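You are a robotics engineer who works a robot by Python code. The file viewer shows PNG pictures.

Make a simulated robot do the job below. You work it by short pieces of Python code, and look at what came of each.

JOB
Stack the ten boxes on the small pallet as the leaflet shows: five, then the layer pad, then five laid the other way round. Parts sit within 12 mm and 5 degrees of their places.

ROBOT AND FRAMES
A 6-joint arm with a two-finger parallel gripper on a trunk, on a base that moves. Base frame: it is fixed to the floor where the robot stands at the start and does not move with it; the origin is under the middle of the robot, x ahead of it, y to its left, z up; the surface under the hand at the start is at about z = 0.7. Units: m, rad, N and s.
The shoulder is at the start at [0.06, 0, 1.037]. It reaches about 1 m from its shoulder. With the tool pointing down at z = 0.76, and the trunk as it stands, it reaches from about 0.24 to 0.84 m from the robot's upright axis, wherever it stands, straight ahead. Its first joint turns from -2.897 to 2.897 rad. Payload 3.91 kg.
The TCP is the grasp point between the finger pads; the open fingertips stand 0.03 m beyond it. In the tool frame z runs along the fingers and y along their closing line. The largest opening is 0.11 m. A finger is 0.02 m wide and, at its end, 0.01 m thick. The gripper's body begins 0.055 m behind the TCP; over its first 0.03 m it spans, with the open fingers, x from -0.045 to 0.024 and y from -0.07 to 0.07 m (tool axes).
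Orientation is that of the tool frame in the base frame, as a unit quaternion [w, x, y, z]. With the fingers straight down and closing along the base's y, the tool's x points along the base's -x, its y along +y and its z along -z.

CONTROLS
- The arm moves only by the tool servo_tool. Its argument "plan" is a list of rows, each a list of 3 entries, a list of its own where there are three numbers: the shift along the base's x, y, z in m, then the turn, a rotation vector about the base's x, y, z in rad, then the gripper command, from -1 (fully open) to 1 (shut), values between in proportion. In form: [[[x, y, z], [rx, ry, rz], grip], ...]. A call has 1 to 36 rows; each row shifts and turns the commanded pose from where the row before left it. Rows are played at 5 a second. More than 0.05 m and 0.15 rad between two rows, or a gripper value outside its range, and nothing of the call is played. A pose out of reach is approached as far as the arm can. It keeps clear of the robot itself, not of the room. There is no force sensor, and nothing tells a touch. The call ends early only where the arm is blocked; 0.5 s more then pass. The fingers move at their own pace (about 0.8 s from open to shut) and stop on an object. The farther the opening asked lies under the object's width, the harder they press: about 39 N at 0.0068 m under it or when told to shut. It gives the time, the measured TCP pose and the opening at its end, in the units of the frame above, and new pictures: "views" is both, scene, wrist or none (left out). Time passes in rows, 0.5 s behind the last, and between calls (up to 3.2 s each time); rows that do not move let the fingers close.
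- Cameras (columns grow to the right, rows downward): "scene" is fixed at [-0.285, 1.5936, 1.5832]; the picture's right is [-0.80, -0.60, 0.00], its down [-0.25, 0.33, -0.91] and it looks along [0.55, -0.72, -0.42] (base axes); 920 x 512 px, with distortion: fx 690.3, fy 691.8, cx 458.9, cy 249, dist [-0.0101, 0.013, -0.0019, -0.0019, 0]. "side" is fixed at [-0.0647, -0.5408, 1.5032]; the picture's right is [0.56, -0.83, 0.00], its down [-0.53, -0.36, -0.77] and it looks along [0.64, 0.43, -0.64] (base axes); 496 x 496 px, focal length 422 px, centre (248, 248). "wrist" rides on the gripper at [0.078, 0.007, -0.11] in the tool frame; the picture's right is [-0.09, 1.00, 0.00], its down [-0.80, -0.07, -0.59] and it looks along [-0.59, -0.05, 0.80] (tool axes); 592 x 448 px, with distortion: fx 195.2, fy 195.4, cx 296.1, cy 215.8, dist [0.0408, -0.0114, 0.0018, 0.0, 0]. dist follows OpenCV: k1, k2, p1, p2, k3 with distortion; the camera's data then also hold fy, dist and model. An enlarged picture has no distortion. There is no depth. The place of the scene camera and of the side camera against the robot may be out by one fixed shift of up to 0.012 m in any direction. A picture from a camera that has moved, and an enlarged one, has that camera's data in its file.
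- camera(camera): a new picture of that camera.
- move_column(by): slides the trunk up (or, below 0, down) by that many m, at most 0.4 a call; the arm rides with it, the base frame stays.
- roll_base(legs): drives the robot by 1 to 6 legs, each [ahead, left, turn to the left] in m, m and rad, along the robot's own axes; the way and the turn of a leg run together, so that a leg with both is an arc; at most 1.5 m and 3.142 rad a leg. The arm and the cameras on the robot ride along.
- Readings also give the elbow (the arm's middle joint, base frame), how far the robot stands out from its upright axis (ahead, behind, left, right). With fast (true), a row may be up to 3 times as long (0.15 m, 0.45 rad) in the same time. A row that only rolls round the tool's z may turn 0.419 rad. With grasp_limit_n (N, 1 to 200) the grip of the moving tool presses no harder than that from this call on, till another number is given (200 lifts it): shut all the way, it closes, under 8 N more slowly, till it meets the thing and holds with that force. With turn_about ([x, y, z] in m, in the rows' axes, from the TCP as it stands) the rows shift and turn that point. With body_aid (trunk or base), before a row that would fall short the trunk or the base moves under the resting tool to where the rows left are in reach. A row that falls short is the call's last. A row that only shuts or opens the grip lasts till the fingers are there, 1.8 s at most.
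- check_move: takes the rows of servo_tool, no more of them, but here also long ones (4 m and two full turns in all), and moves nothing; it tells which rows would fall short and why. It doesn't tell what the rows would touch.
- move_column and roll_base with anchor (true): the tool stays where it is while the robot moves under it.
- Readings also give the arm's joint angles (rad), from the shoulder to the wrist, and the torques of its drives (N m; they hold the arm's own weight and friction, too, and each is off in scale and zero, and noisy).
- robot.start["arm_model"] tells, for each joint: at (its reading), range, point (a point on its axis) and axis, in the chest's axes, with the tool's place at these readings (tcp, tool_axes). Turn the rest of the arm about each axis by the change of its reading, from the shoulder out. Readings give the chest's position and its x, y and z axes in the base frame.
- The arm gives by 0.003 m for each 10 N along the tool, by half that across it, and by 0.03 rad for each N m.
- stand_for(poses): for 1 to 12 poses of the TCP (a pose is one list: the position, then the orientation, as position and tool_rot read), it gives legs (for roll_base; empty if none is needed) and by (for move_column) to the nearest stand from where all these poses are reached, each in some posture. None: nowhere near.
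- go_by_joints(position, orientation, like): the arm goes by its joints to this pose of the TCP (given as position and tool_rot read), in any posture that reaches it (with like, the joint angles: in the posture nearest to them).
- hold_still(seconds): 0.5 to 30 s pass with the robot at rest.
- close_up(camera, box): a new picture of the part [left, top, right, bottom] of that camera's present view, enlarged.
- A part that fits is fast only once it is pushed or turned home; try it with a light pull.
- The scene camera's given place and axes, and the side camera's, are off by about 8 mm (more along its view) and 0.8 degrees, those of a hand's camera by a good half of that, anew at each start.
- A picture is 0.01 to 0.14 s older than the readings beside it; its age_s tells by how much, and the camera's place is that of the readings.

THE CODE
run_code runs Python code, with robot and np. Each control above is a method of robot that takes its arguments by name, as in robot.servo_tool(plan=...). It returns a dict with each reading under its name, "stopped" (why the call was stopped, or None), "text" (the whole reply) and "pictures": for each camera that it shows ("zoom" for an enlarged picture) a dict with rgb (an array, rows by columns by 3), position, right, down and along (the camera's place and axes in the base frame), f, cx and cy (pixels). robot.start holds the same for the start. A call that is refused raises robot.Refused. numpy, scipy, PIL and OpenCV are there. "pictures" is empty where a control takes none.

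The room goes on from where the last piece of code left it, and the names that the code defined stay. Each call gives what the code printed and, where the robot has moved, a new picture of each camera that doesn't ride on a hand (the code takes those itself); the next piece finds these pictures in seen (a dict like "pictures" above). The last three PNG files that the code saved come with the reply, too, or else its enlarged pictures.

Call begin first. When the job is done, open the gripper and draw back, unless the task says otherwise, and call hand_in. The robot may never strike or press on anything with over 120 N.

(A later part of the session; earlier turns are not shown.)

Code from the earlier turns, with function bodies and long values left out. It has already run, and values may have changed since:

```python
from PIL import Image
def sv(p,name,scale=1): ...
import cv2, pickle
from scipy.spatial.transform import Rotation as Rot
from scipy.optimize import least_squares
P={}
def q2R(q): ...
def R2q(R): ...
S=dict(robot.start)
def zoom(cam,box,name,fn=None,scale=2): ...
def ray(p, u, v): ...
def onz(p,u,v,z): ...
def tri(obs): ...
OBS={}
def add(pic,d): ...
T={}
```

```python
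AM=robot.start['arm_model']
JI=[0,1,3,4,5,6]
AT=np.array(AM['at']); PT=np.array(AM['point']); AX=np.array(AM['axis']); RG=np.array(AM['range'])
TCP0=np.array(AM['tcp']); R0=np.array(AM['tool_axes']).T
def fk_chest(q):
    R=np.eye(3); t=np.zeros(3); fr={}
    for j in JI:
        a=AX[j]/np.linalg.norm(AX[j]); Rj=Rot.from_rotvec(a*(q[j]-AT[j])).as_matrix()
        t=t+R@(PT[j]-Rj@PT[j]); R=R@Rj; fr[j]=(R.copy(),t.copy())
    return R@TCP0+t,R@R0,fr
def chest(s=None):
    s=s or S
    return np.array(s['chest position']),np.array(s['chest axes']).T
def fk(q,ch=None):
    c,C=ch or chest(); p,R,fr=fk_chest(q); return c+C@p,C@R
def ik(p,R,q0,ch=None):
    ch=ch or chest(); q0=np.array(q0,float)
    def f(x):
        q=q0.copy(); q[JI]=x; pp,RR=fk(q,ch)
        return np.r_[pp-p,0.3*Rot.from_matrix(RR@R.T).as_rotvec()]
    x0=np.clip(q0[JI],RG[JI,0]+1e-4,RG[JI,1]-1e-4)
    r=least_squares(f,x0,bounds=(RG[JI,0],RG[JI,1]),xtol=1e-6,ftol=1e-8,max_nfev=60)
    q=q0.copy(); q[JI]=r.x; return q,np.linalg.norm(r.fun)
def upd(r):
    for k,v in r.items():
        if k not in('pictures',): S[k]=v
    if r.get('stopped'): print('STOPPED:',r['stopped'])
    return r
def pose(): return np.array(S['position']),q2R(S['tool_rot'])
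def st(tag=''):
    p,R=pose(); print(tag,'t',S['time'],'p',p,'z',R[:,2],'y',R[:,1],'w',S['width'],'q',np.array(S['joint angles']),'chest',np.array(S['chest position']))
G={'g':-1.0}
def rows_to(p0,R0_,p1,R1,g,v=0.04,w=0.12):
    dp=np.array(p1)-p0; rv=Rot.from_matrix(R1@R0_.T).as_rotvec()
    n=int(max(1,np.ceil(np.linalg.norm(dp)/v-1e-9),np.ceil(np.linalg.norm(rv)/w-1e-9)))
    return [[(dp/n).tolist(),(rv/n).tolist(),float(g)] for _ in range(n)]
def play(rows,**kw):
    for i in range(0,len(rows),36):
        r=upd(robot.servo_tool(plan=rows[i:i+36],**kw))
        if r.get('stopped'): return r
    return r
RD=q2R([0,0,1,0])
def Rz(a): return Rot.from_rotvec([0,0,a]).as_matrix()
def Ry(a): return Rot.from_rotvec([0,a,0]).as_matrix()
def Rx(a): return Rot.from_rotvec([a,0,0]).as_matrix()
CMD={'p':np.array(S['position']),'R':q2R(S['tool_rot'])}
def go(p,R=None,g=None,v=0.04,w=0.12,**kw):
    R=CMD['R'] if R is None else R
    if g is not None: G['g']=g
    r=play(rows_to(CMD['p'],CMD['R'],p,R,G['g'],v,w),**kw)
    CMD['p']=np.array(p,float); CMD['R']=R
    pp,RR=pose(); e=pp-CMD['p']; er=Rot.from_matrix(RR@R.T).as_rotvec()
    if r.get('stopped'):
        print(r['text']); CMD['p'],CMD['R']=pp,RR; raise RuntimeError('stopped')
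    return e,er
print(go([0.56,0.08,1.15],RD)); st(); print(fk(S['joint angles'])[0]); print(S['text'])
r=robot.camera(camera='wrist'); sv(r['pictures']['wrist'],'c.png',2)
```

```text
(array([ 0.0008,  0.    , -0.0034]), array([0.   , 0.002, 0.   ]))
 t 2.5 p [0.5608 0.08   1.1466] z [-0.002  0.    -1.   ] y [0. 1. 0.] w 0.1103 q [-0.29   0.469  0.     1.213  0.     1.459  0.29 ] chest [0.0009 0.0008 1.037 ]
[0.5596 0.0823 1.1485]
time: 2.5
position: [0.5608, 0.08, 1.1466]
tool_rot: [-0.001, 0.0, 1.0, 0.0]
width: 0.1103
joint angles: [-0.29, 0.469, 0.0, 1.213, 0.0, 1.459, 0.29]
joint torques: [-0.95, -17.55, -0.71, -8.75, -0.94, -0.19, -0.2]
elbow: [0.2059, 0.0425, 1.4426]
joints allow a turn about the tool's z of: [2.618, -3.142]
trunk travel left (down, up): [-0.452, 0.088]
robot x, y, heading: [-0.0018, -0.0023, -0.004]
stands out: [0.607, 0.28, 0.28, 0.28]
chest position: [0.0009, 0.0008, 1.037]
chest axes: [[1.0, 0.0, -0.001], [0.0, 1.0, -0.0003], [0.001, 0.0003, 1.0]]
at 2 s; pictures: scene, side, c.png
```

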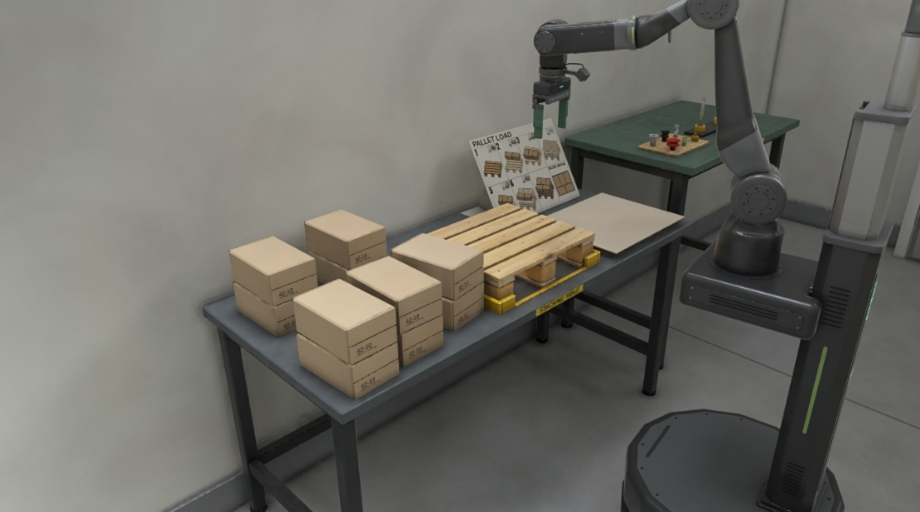

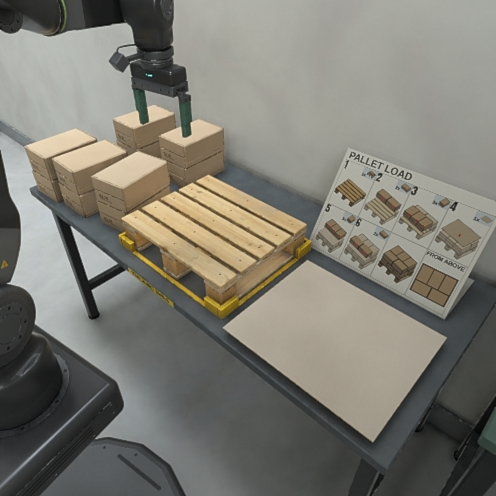

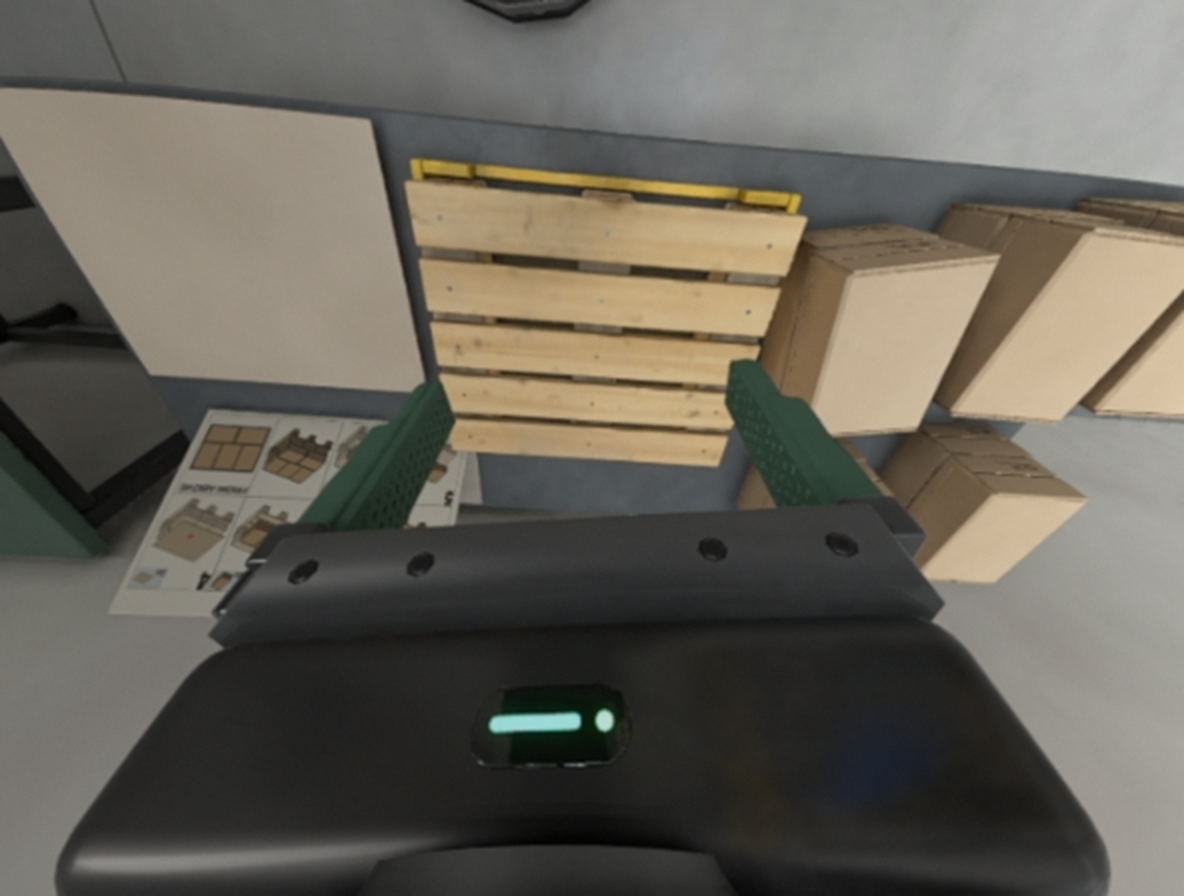

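```python
import time
CORR={c:np.zeros(6) for c in('wrist','scene','side')}
def campose(p,corr=None):
    c=CORR[p['cam']] if corr is None else corr
    Rc=np.array([p['right'],p['down'],p['along']],float).T
    U,_,Vt=np.linalg.svd(Rc); Rc=U@Vt
    return np.array(p['position'])+Rc@c[:3],Rc@Rot.from_rotvec(c[3:]).as_matrix()
def proj(p,X,corr=None):
    o,Rc=campose(p,corr); Y=(np.atleast_2d(X)-o)@Rc
    x=Y[:,0]/Y[:,2]; y=Y[:,1]/Y[:,2]
    if p.get('dist') is not None:
        k1,k2,p1,p2,k3=p['dist']; r2=x*x+y*y; d=1+k1*r2+k2*r2*r2+k3*r2**3
        x,y=x*d+2*p1*x*y+p2*(r2+2*x*x),y*d+p1*(r2+2*y*y)+2*p2*x*y
    return np.c_[p['cx']+p['f']*x,p['cy']+p.get('fy',p['f'])*y]
def ray(p,u,v):
    s=p.get('scale',1); u=u/s; v=v/s
    x=(u-p['cx'])/p['f']; y=(v-p['cy'])/p.get('fy',p['f'])
    if p.get('dist') is not None:
        x,y=cv2.undistortPoints(np.array([[[x,y]]],float),np.eye(3),np.array(p['dist'],float))[0,0]
    o,Rc=campose(p); d=Rc@np.array([x,y,1.]); return o,d/np.linalg.norm(d)
def full(cam,fn=None,scale=2):
    p=dict(robot.camera(camera=cam)['pictures'][cam]); p['cam']=cam; p['scale']=scale
    if fn: sv(p,fn,scale)
    return p
def zoomX(pf,X,name='z',fn=None,m=8,scale=2,minw=None):
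    uv=proj(pf,X); H,W=pf['rgb'].shape[:2]
    l,t=uv.min(0)-m; r,b=uv.max(0)+m
    w=max(r-l,(b-t)*W/H,minw or W/6); w=min(w,W); h=w*H/W
    l=np.clip((l+r)/2-w/2,0,W-w); t=np.clip((t+b)/2-h/2,0,H-h)
    return zoom(pf['cam'],[l,t,l+w,t+h],name,fn,scale)
ea=np.array([np.cos(-0.157),np.sin(-0.157),0]); eb=np.array([-ea[1],ea[0],0])
NAIL={f'n{i}{j}':np.array([0.5307,-0.0683,0.790])+ea*0.071*i+eb*0.175*j for i in range(5) for j in range(3)}
def findnail(p,X,rad=0.016):
    uv=proj(p,X)[0]; o,_=campose(p); d=np.linalg.norm(X-o); px=p['f']/d
    H,W=p['rgb'].shape[:2]; r=int(rad*px)+2
    u0,v0=int(uv[0]),int(uv[1])
    if u0-r<0 or v0-r<0 or u0+r>=W or v0+r>=H: return None
    im=p['rgb'][v0-r:v0+r+1,u0-r:u0+r+1].astype(np.float32)
    f=im[...,0]*1.5-im[...,2]*0.7
    s=max(0.8,0.0018*px)
    k=int(0.012*px)|1
    bg=cv2.morphologyEx(cv2.GaussianBlur(f,(0,0),0.7),cv2.MORPH_CLOSE,cv2.getStructuringElement(cv2.MORPH_ELLIPSE,(k,k)))
    dd=bg-cv2.GaussianBlur(f,(0,0),0.7)
    n,lab,stt,cen=cv2.connectedComponentsWithStats((dd>22).astype('uint8'))
    best=None
    for i in range(1,n):
        x,y,w,h,a=stt[i]
        if x==0 or y==0 or x+w>=2*r+1 or y+h>=2*r+1: continue
        if max(w,h)>0.012*px+2 or max(w,h)<0.003*px: continue
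        ring=cv2.dilate((lab==i).astype('uint8'),np.ones((7,7)))-cv2.dilate((lab==i).astype('uint8'),np.ones((3,3)))
        rr=im[ring>0]
        if rr[:,0].min()<120 or (rr[:,0]-rr[:,2]).mean()<35: continue
        wt=dd*(lab==i); sc=wt.sum(); yy,xx=np.mgrid[:wt.shape[0],:wt.shape[1]]
        if best is None or sc>best[0]: best=(sc,(wt*xx).sum()/sc+u0-r+.5,(wt*yy).sum()/sc+v0-r+.5)
    return None if best is None else best[1:]
NO=[]
def nails(cam,tag,rad=0.016,store=True):
    pf=full(cam); out=[]
    for grp in ([k for k in NAIL if k[2]==c] for c in '012'):
        X=np.array([NAIL[k] for k in grp]); uv=proj(pf,X); H,W=pf['rgb'].shape[:2]
        o,Rc=campose(pf)
        ok=(uv[:,0]>5)&(uv[:,0]<W-5)&(uv[:,1]>5)&(uv[:,1]<H-5)&((X-o)@Rc[:,2]>0.05)
        if not ok.any(): continue
        p=zoomX(pf,X[ok],m=14)
        for k in np.array(grp)[ok]:
            uv=findnail(p,NAIL[k],rad)
            if uv is not None: out.append((tag,str(k),{a:b for a,b in p.items() if a!='rgb'},np.array(uv)))
    if store: NO.extend(out)
    print(tag,len(out),[(k,(onz(dict(p,scale=1),*uv,NAIL[k][2])-NAIL[k])[:2].round(3).tolist()) for _,k,p,uv in out])
    return out
upd(robot.hold_still(seconds=1)); st()
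t=time.time()
nails('wrist','w1',0.025); nails('side','sd',0.028); nails('scene','sc',0.028); print(time.time()-t)
```

```text
t 3.5 p [0.5608 0.08   1.1465] z [-0.002  0.    -1.   ] y [0. 1. 0.] w 0.1103 q [-0.29   0.469  0.     1.213  0.     1.459  0.29 ] chest [0.001  0.0008 1.037 ]
w1 14 [('n00', [0.005, -0.007]), ('n10', [0.006, -0.008]), ('n20', [0.007, -0.009]), ('n30', [0.008, -0.009]), ('n40', [0.009, -0.01]), ('n01', [0.007, -0.006]), ('n11', [0.007, -0.006]), ('n21', [0.009, -0.007]), ('n31', [0.01, -0.008]), ('n41', [0.011, -0.008]), ('n02', [0.008, -0.004]), ('n12', [0.009, -0.004]), ('n32', [0.011, -0.005]), ('n42', [0.013, -0.006])]
sd 15 [('n00', [-0.01, 0.004]), ('n10', [-0.01, 0.003]), ('n20', [-0.008, 0.002]), ('n30', [-0.011, 0.002]), ('n40', [-0.012, 0.002]), ('n01', [-0.011, 0.003]), ('n11', [-0.011, 0.002]), ('n21', [-0.011, 0.002]), ('n31', [-0.012, 0.001]), ('n41', [-0.013, 0.001]), ('n02', [-0.011, 0.002]), ('n12', [-0.012, 0.001]), ('n22', [-0.012, 0.001]), ('n32', [-0.013, -0.0]), ('n42', [-0.014, -0.001])]
sc 11 [('n00', [0.013, -0.017]), ('n10', [0.012, -0.015]), ('n20', [0.008, 0.013]), ('n30', [0.011, -0.012]), ('n40', [0.011, -0.01]), ('n01', [0.01, -0.014]), ('n11', [0.01, -0.013]), ('n21', [0.009, -0.011]), ('n31', [0.009, -0.01]), ('n41', [0.008, -0.008]), ('n02', [0.008, -0.012])]
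26.365871906280518
at 4 s; pictures: scene, side, 029_zoom.png, 030_zoom.png, 031_zoom.png
```

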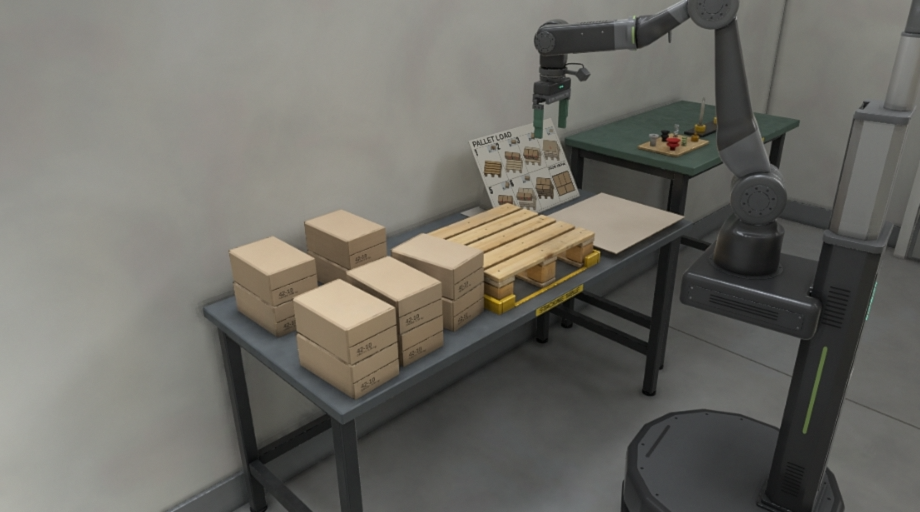

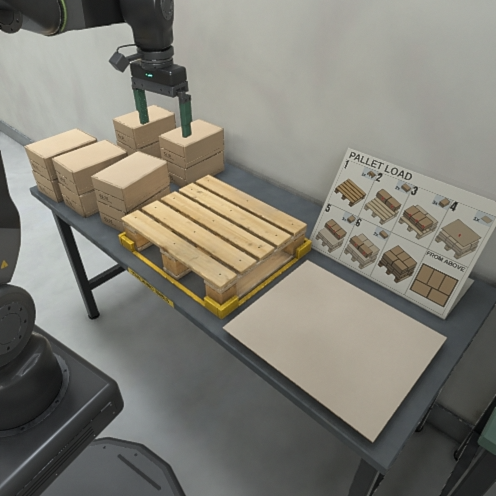

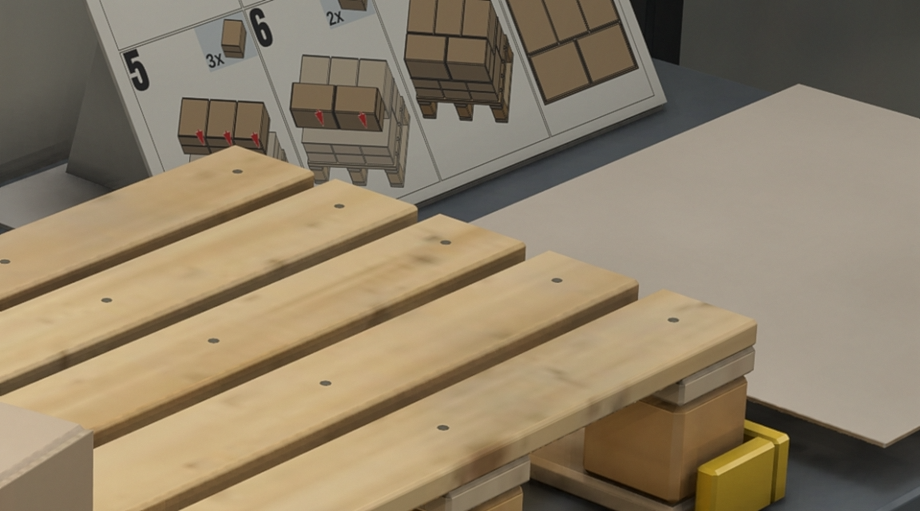

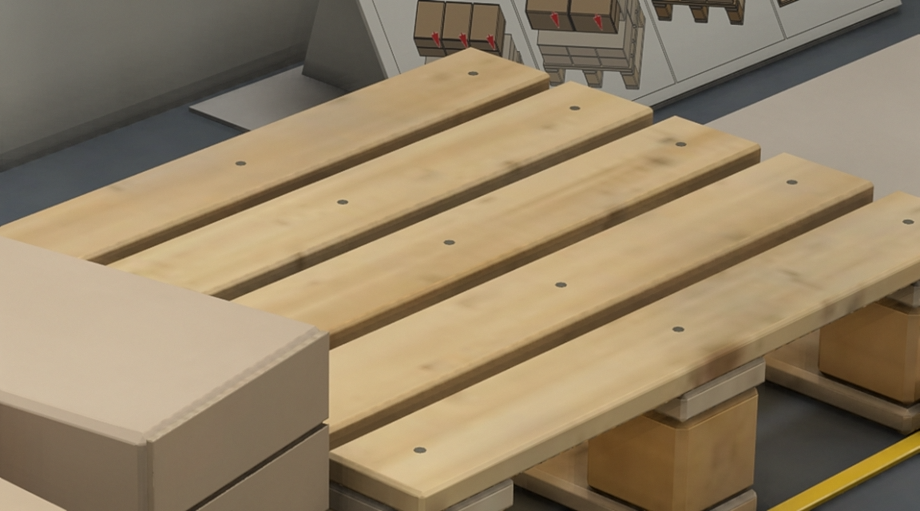

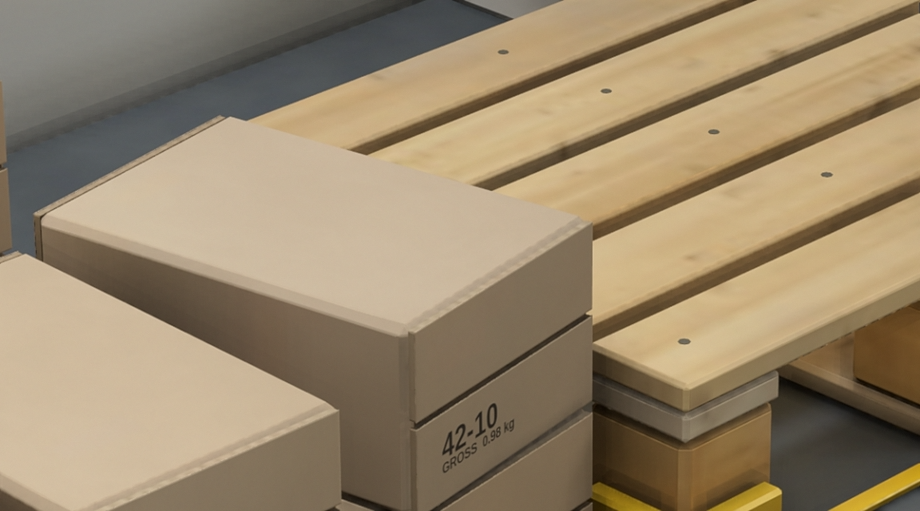

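```python
for i,(p,R) in enumerate([([0.62,0.08,0.97],RD),([0.66,-0.02,1.0],Rz(1.4)@RD),([0.70,0.2,1.0],Rz(-1.3)@RD),([0.72,0.1,1.0],Rz(-2.6)@RD),([0.55,0.1,1.05],Ry(0.45)@RD),([0.45,0.05,0.98],Ry(-0.4)@RD)]):
    if i==2: go([0.68,0.1,1.0],RD)
    if i==4: go([0.6,0.1,1.05],Rz(-1.0)@RD)
    print(go(p,R)); upd(robot.hold_still(seconds=0.5)); st()
    nails('wrist',f'w{i+2}',0.022)
full('wrist','c.png');
```

```text
(array([ 0.0005,  0.0048, -0.0021]), array([0.   , 0.004, 0.   ]))
 t 5.5 p [0.6206 0.0847 0.9681] z [-0.002  0.    -1.   ] y [0. 1. 0.] w 0.1103 q [-0.265  0.766  0.     1.269  0.     1.107  0.265] chest [0.0014 0.0009 1.037 ]
w2 9 [('n00', [0.002, -0.01]), ('n10', [0.003, -0.011]), ('n20', [0.005, -0.012]), ('n11', [0.006, -0.008]), ('n21', [0.007, -0.009]), ('n31', [0.009, -0.01]), ('n41', [0.011, -0.011]), ('n02', [0.006, -0.003]), ('n12', [0.008, -0.004])]
(array([ 0.0001,  0.001 , -0.0003]), array([-0.001 ,  0.0043,  0.0023]))
 t 8.7 p [ 0.6599 -0.0191  0.9996] z [-0.0018 -0.0041 -1.    ] y [-0.9854  0.1705  0.001 ] w 0.1103 q [-0.079  0.794  0.     1.117 -0.005  1.23  -1.319] chest [ 0.0004 -0.0001  1.0365]
w3 8 [('n00', [-0.001, 0.002]), ('n10', [0.001, 0.001]), ('n30', [0.004, -0.001]), ('n40', [0.005, -0.002]), ('n11', [0.003, 0.004]), ('n21', [0.005, 0.003]), ('n31', [0.006, 0.002]), ('n32', [0.009, -0.024])]
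(array([-0.0025,  0.0006,  0.0016]), array([-0.0012, -0.0016,  0.0002]))
 t 14.8 p [0.6976 0.2012 1.0009] z [-0.0012 -0.0016 -1.    ] y [ 0.9632  0.2689 -0.0016] w 0.1103 q [-0.401  0.949  0.     0.819  0.     1.372  1.7  ] chest [0.0023 0.0018 1.0361]
w4 12 [('n10', [-0.005, -0.015]), ('n20', [-0.006, 0.011]), ('n01', [-0.005, -0.011]), ('n11', [-0.003, -0.012]), ('n21', [-0.002, -0.013]), ('n31', [0.0, -0.014]), ('n41', [0.002, -0.015]), ('n02', [-0.003, -0.008]), ('n12', [-0.001, -0.009]), ('n22', [0.0, -0.01]), ('n32', [0.002, -0.01]), ('n42', [0.003, -0.011])]
(array([-0.0025, -0.0006,  0.0018]), array([-0.0011,  0.0039, -0.0012]))
 t 17.9 p [0.7173 0.0995 1.0019] z [-0.0039 -0.0011 -1.    ] y [ 0.5166 -0.8562 -0.0011] w 0.1103 q [-0.248  0.942  0.     0.834 -0.002  1.367  2.848] chest [0.0024 0.0014 1.0361]
w5 12 [('n00', [-0.014, -0.009]), ('n10', [-0.012, -0.01]), ('n30', [-0.008, -0.012]), ('n40', [-0.006, -0.013]), ('n01', [-0.011, -0.005]), ('n11', [-0.009, -0.006]), ('n21', [-0.007, -0.007]), ('n31', [-0.006, -0.008]), ('n41', [-0.004, -0.009]), ('n02', [-0.008, -0.002]), ('n12', [-0.007, -0.002]), ('n22', [-0.005, -0.003])]
(array([-0.0002,  0.0009, -0.0002]), array([0.0009, 0.0016, 0.0039]))
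 t 23.9 p [0.5499 0.1006 1.0501] z [-0.4364 -0.0004 -0.8997] y [-0.0019  1.      0.0004] w 0.1103 q [-0.283  0.735  0.     1.11   0.122  1.731  0.272] chest [0.002  0.0014 1.0361]
w6 3 [('n20', [0.006, -0.01]), ('n01', [0.006, -0.007]), ('n11', [0.007, -0.007])]
(array([-0.0035, -0.0002, -0.0004]), array([0.002 , 0.0032, 0.0004]))
 t 26.5 p [0.4466 0.0496 0.9795] z [ 0.3843  0.002  -0.9232] y [-0.0004  1.      0.002 ] w 0.1103 q [-0.356  0.332  0.     2.11  -0.396  0.353  0.705] chest [0.0004 0.0007 1.0367]
w7 13 [('n00', [0.01, -0.009]), ('n10', [0.012, -0.01]), ('n20', [0.017, -0.011]), ('n30', [0.017, -0.012]), ('n40', [0.019, -0.013]), ('n01', [0.013, -0.005]), ('n11', [0.015, -0.006]), ('n21', [0.018, -0.007]), ('n31', [0.02, -0.008]), ('n41', [0.023, -0.008]), ('n02', [0.016, 0.0]), ('n12', [0.018, -0.0]), ('n42', [0.027, -0.003])]
at 27 s; pictures: scene, side, c.png
```

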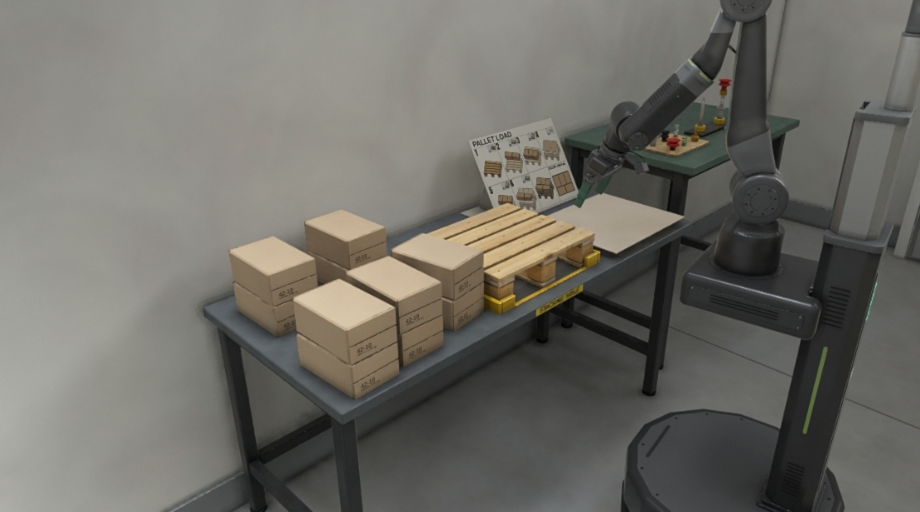

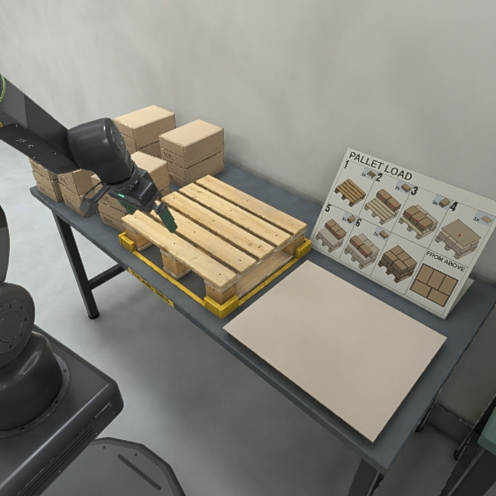

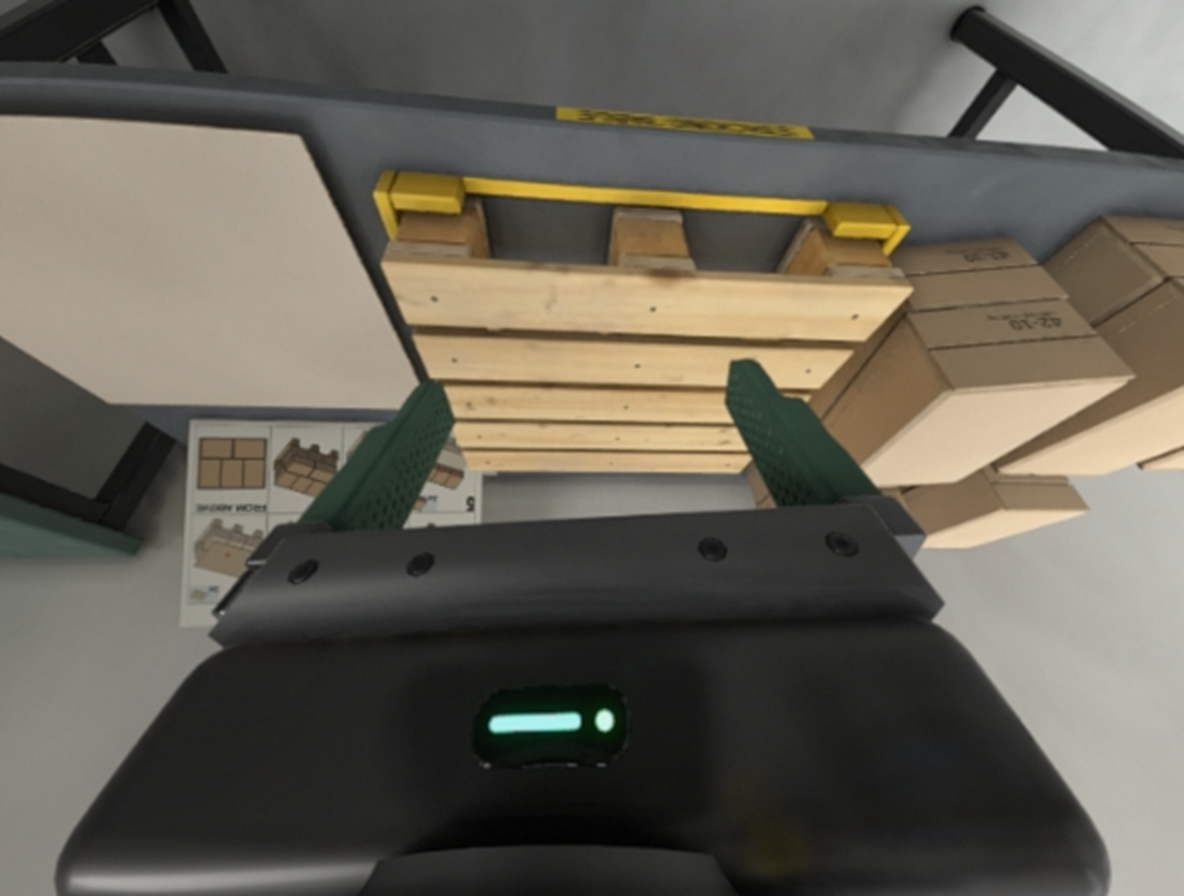

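```python
def grid(x):
    a=np.array([np.cos(x[3]),np.sin(x[3]),0]); b=np.array([-a[1],a[0],0])
    return {f'n{i}{j}':x[:3]+a*x[4]*(i-2)+b*x[5]*(j-1) for i in range(5) for j in range(3)}
def res(x,det=False):
    g=grid(x[:6]); c={'wrist':x[6:12],'scene':x[12:18],'side':x[18:24]}; out=[]
    for tag,k,p,uv in NO:
        o,_=campose(p,c[p['cam']]); d=np.linalg.norm(g[k]-o)
        out.append((proj(p,g[k],c[p['cam']])[0]-uv)/p['f']*d*1000)
    if det: return np.array(out)
    pr=np.r_[x[6:9]/0.005,x[9:12]/0.008,x[12:15]/0.012,x[15:18]/0.014,x[18:21]/0.012,x[21:24]/0.014]
    return np.r_[np.ravel(out),0.5*pr]
x0=np.r_[0.70,0.08,0.79,-0.157,0.071,0.175,np.zeros(18)]
r=least_squares(res,x0,loss='soft_l1',f_scale=0.7,x_scale=0.01); e=res(r.x,True)
NO=[o for o,ee in zip(NO,e) if np.linalg.norm(ee)<3]
r=least_squares(res,r.x,x_scale=0.01); e=res(r.x,True); X=r.x
print(X[:6]); print(X[6:].reshape(3,6))
for t in sorted(set(o[0] for o in NO)):
    m=np.array([o[0]==t for o in NO]); print(t,m.sum(),e[m].mean(0),e[m].std(0))
CORR={'wrist':X[6:12].copy(),'scene':X[12:18].copy(),'side':X[18:24].copy()}; NAIL=grid(X[:6])
PC=X[:3].copy(); PYAW=X[3]
```

```text
[ 0.6981  0.0778  0.7972 -0.1584  0.0707  0.1739]
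[[ 0.0025 -0.002  -0.001   0.0047  0.0004 -0.0073]
 [-0.0033 -0.0018 -0.0036  0.001   0.0035  0.0124]
 [ 0.0088  0.0031  0.0082  0.0107  0.0017 -0.0006]]
sc 10 [-0.0006 -0.0003] [0.0526 0.0174]
sd 15 [0.0009 0.0005] [0.4161 0.3264]
w1 14 [-0.2003 -0.3261] [0.1885 0.3074]
w2 9 [1.4569 0.5226] [0.2417 0.2289]
w3 7 [-0.0558 -0.2877] [0.2829 0.3064]
w4 11 [-0.2226  1.2306] [0.3202 0.2547]
w5 12 [-0.4241 -0.7439] [0.4394 0.2492]
w6 3 [-0.7743 -0.9958] [0.0135 0.2626]
w7 13 [-0.08    0.0247] [0.8009 0.6454]
at 27 s; pictures: none, as the robot has not moved
```

```python
EA=np.array([np.cos(PYAW),np.sin(PYAW),0]); EB=np.array([-EA[1],EA[0],0]); RP=Rz(PYAW)
def W(a,b,z): return np.array([PC[0],PC[1],0])+a*EA+b*EB+np.array([0,0,z])
def L(X): X=np.array(X)-np.array([PC[0],PC[1],0]); return X@RP
def rect(p,z,ar,br,res=0.001,step=0.05,fn=None,lines=True,polys=()):
    # image: up=+a, left=+b
    a=np.arange(ar[1],ar[0],-res)-res/2; b=np.arange(br[1],br[0],-res)-res/2
    A,B=np.meshgrid(a,b,indexing='ij')
    X=np.array([PC[0],PC[1],z])+A.reshape(-1,1)*EA+B.reshape(-1,1)*EB
    uv=(proj(p,X)-0.5).astype(np.float32)
    o,Rc=campose(p); uv[(X-o)@Rc[:,2]<0.01]=-10
    im=cv2.remap(np.ascontiguousarray(p['rgb']).astype('uint8'),uv[:,0].reshape(A.shape),uv[:,1].reshape(A.shape),cv2.INTER_CUBIC)
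    if lines:
        ov=im.copy()
        for v in np.arange(np.ceil(ar[0]/step),np.floor(ar[1]/step)+1)*step:
            y=int((ar[1]-v)/res); cv2.line(ov,(0,y),(im.shape[1],y),(0,255,255),1); cv2.putText(im,f'{v:.2f}',(2,y-2),0,0.45,(255,0,0),1); cv2.putText(ov,f'{v:.2f}',(2,y-2),0,0.45,(255,0,0),1)
        for v in np.arange(np.ceil(br[0]/step),np.floor(br[1]/step)+1)*step:
            x=int((br[1]-v)/res); cv2.line(ov,(x,0),(x,im.shape[0]),(0,255,255),1); cv2.putText(im,f'{v:.2f}',(x+2,12),0,0.4,(255,0,0),1); cv2.putText(ov,f'{v:.2f}',(x+2,12),0,0.4,(255,0,0),1)
        im=cv2.addWeighted(im,0.7,ov,0.3,0)
    for pl in polys:
        pts=np.array([[(br[1]-q[1])/res-.5,(ar[1]-q[0])/res-.5] for q in pl])
        cv2.polylines(im,[(pts*16).astype(np.int32)],True,(255,0,255),1,cv2.LINE_AA,4)
    if fn: Image.fromarray(im).save(fn)
    return im
go(W(-0.13,0,1.17),RP@RD); upd(robot.hold_still(seconds=0.5)); st()
pf=full('wrist')
p=zoomX(pf,[W(a,b,0.797) for a in(-0.2,0.2) for b in (-0.22,0.22)],'w_pal')
rect(p,0.797,(-0.25,0.25),(-0.3,0.3),0.0005,fn='a.png')
ps=zoom('side',[0,90,496,496],'sd_all'); 
rect(ps,0.70,(-0.35,0.55),(-0.8,0.9),0.00125,0.1,fn='b.png')
pc=zoom('scene',[180,150,720,450],'sc_all'); 
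rect(pc,0.70,(-0.35,0.55),(-0.8,0.9),0.00125,0.1,fn='c.png');
```

```text
t 28.7 p [0.5682 0.1019 1.1682] z [ 0.0002  0.002  -1.    ] y [0.1555 0.9878 0.002 ] w 0.1103 q [-0.325  0.483  0.     1.133  0.     1.524  0.48 ] chest [0.0003 0.0003 1.0358]
at 29 s; pictures: scene, side, a.png, b.png, c.png
```

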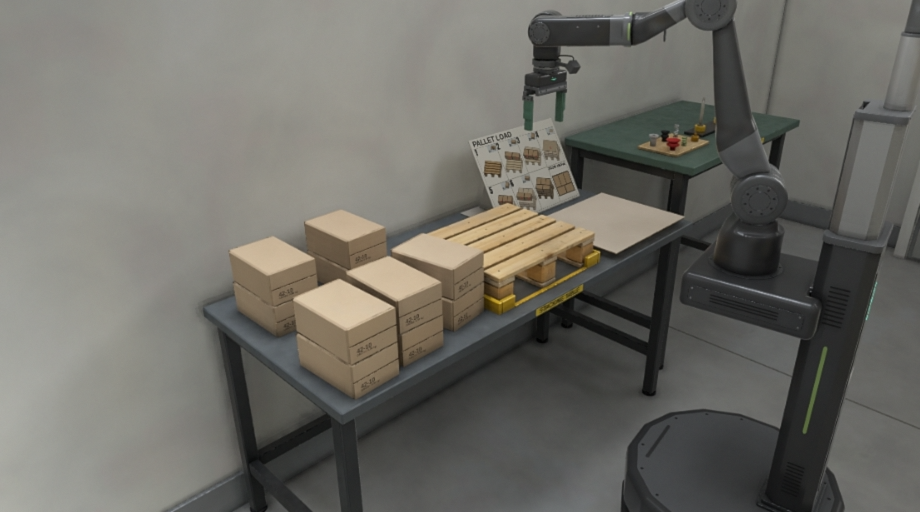

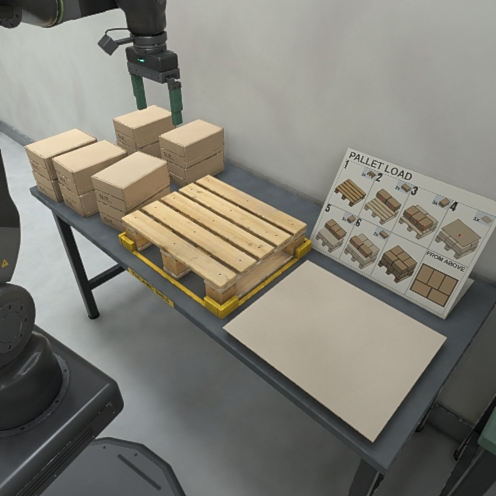

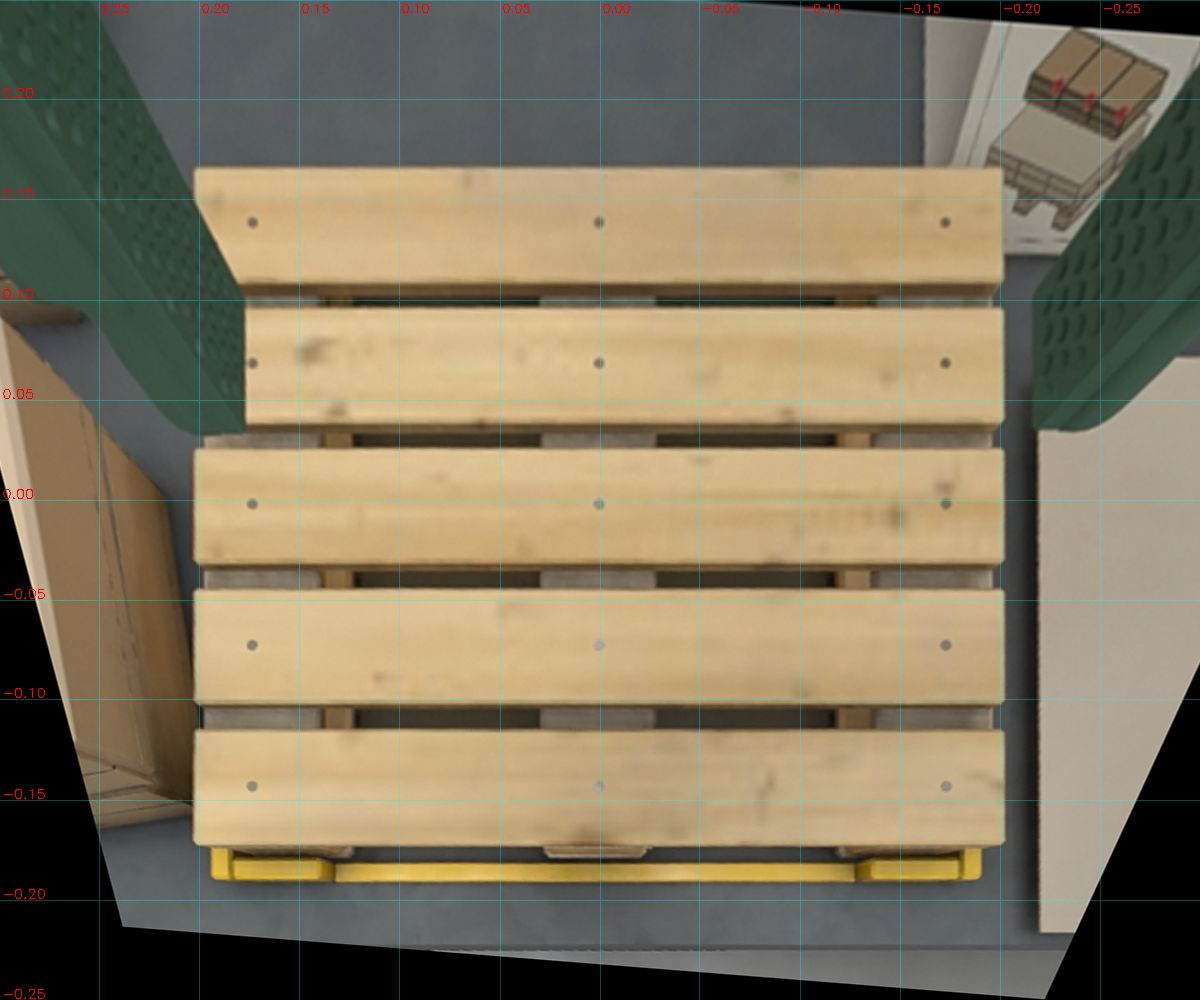

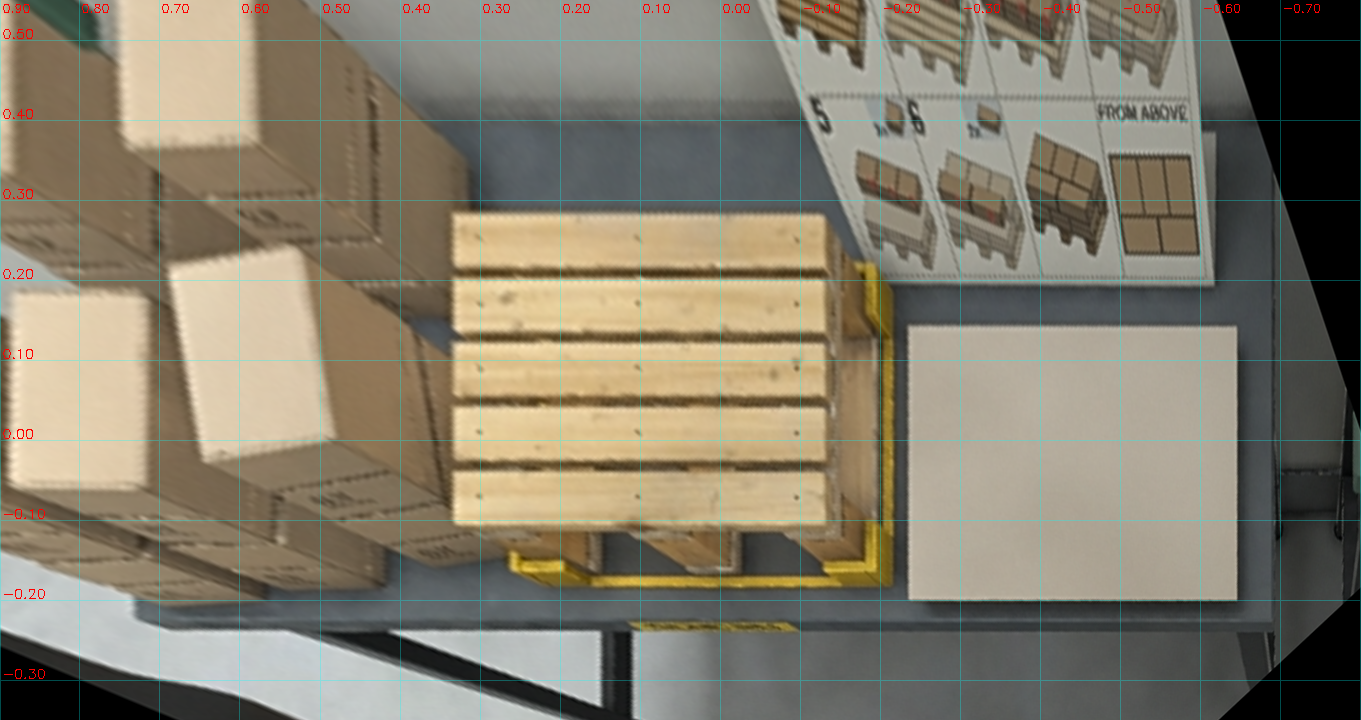

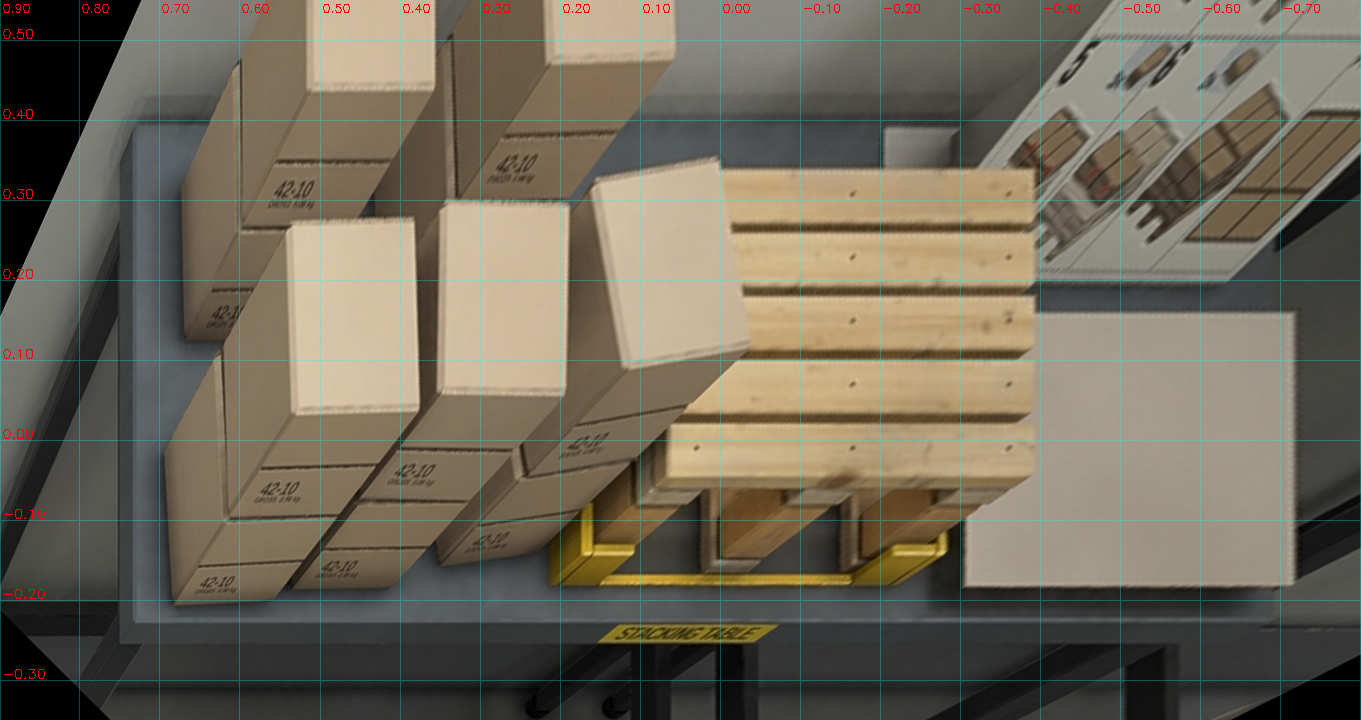

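```python
for nm,a,b in [('A_nr',(533,465),(1122,203)),('A_nl',(379,405),(1010,271)),('A_fl',(608,281),(786,200)),('A_fr',(753,328),(901,140)),
 ('B_nr',(285,385),(968,316)),('B_nl',(185,316),(808,387)),('B_fl',(451,223),(622,282)),('B_fr',(555,280),(777,223)),
 ('C_nr',(145,315),(798,409)),('C_nl',(48,256),(622,492)),('C_fl',(304,167),(427,376)),('C_fr',(406,216),(596,306)),
 ('Bb_nr',(349,609),(976,549)),('Cb_nr',(215,534),(815,654)),('Bm_nr',(315,500),(973,436)),
 ('E_nr',(585,167),(507,232)),('E_nl',(486,122),(340,293)),('D_nr',(835,255),(764,117)),('D_nl',(714,205),(628,168))]:
    T[nm],e=tri([('sd_box',*a),('sc_box',*b)]); print(nm,L(T[nm]),e)
go(W(-0.15,0.40,1.17),Rz(0.1)@RD); upd(robot.hold_still(seconds=0.5)); st()
pf=full('wrist')
p=zoomX(pf,[W(a,b,0.866) for a in(-0.2,0.35) for b in (0.2,0.72)],'w_box')
rect(p,0.866,(-0.25,0.40),(0.15,0.75),0.0006,fn='a.png')
p=zoom('scene',[215,195,515,405],'sc_box2');rect(p,0.866,(-0.25,0.40),(0.15,0.75),0.0006,fn='b.png');
```

```text
A_nr [-0.1354  0.2253  0.8689] [0.0003, 0.0003]
A_nl [-0.1578  0.3512  0.8689] [0.0006, 0.0006]
A_fl [0.0295 0.3834 0.8697] [0.0001, 0.0001]
A_fr [0.0512 0.2603 0.8705] [0.0011, 0.0011]
B_nr [-0.1844  0.4129  0.8693] [0.0002, 0.0002]
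B_nl [-0.183   0.54    0.8691] [0.0002, 0.0002]
B_fl [0.0081 0.5353 0.8691] [0.0002, 0.0002]
B_fr [0.0066 0.4101 0.8693] [0.0005, 0.0005]
C_nr [-0.1992  0.5608  0.8689] [0.0, 0.0]
C_nl [-0.2035  0.6876  0.8694] [0.0004, 0.0004]
C_fl [-0.0136  0.6918  0.87  ] [0.0, 0.0]
C_fr [-0.0076  0.5667  0.8693] [0.0005, 0.0005]
Bb_nr [-0.1865  0.4138  0.7028] [0.0014, 0.0014]
Cb_nr [-0.2022  0.5616  0.7025] [0.0015, 0.0015]
Bm_nr [-0.1871  0.4144  0.7869] [0.0011, 0.0011]
E_nr [0.1247 0.5448 0.8691] [0.0007, 0.0007]
E_nl [0.1237 0.67   0.8684] [0.0, 0.0]
D_nr [0.1544 0.3027 0.8702] [0.0006, 0.0006]
D_nl [0.1502 0.4273 0.8693] [0.0004, 0.0004]
 t 32.6 p [0.6054 0.463  1.1725] z [-0.0002  0.004  -1.    ] y [-0.08    0.9968  0.004 ] w 0.1103 q [-0.792  1.098  0.     0.047  0.002  1.991  0.714] chest [0.0016 0.0015 1.0375]
at 33 s; pictures: scene, side, a.png, b.png
```

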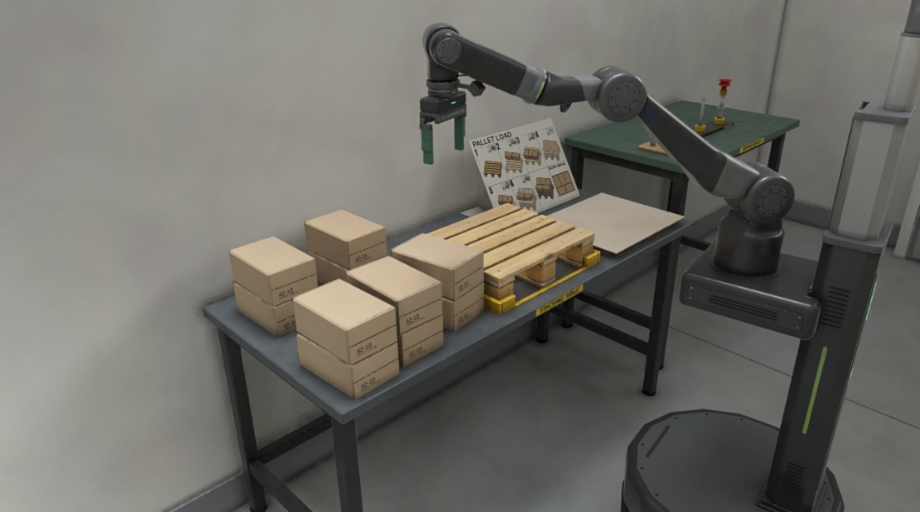

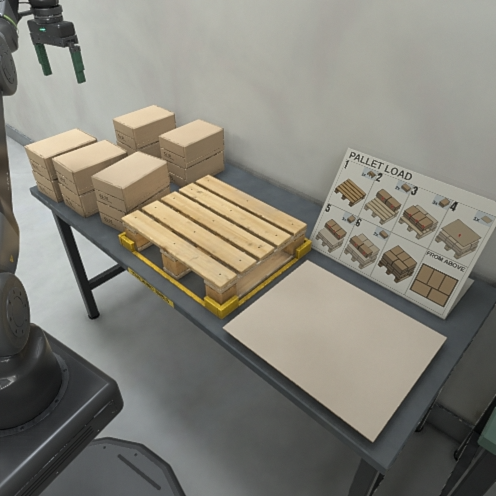

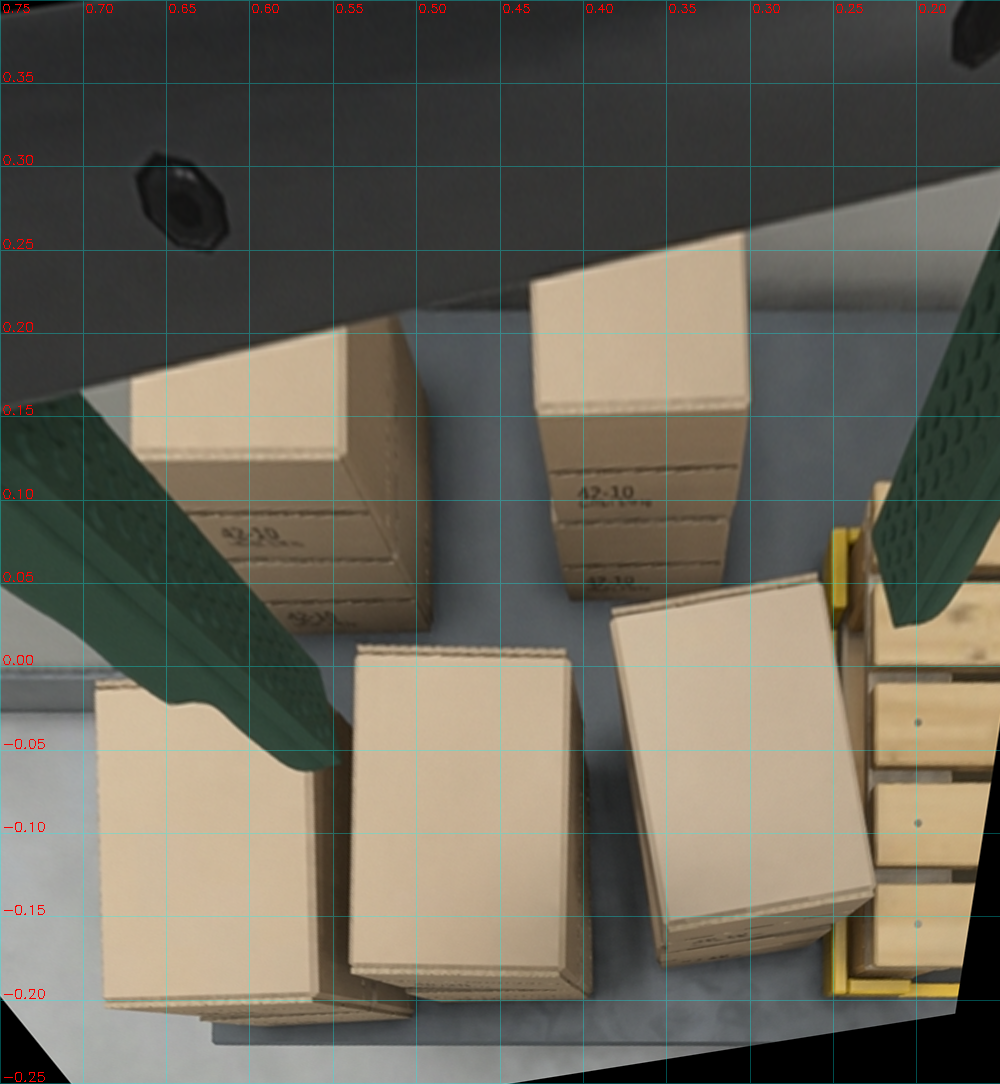

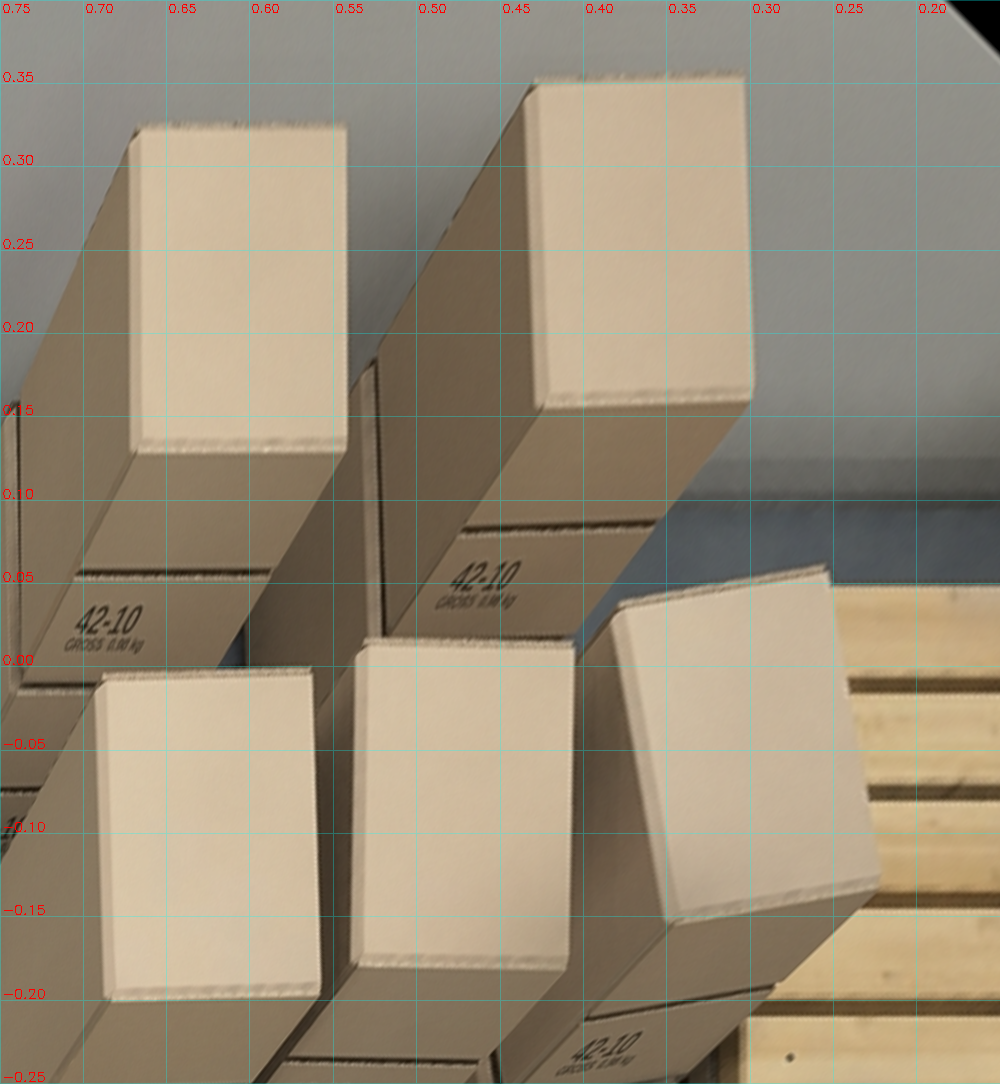

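```python
go(W(-0.15,0.2,1.12),RP@RD)
go(W(-0.03,-0.42,0.98),RP@Ry(-0.2)@RD); upd(robot.hold_still(seconds=0.5)); st()
pf=full('wrist','a.png')
p=zoomX(pf,[W(0.21,-0.49,0.72),W(0.21,-0.62,0.72),W(0.27,-0.49,0.83),W(0.27,-0.62,0.83)],'w_leaf','b.png',m=3)
```

```text
t 39.5 p [ 0.5935 -0.3669  0.9811] z [ 0.197  -0.0315 -0.9799] y [0.1758 0.9844 0.0037] w 0.1103 q [ 0.524  0.841  0.     1.086  0.084  1.026 -0.384] chest [ 0.0029 -0.0013  1.036 ]
at 39 s; pictures: scene, side, a.png, b.png
```

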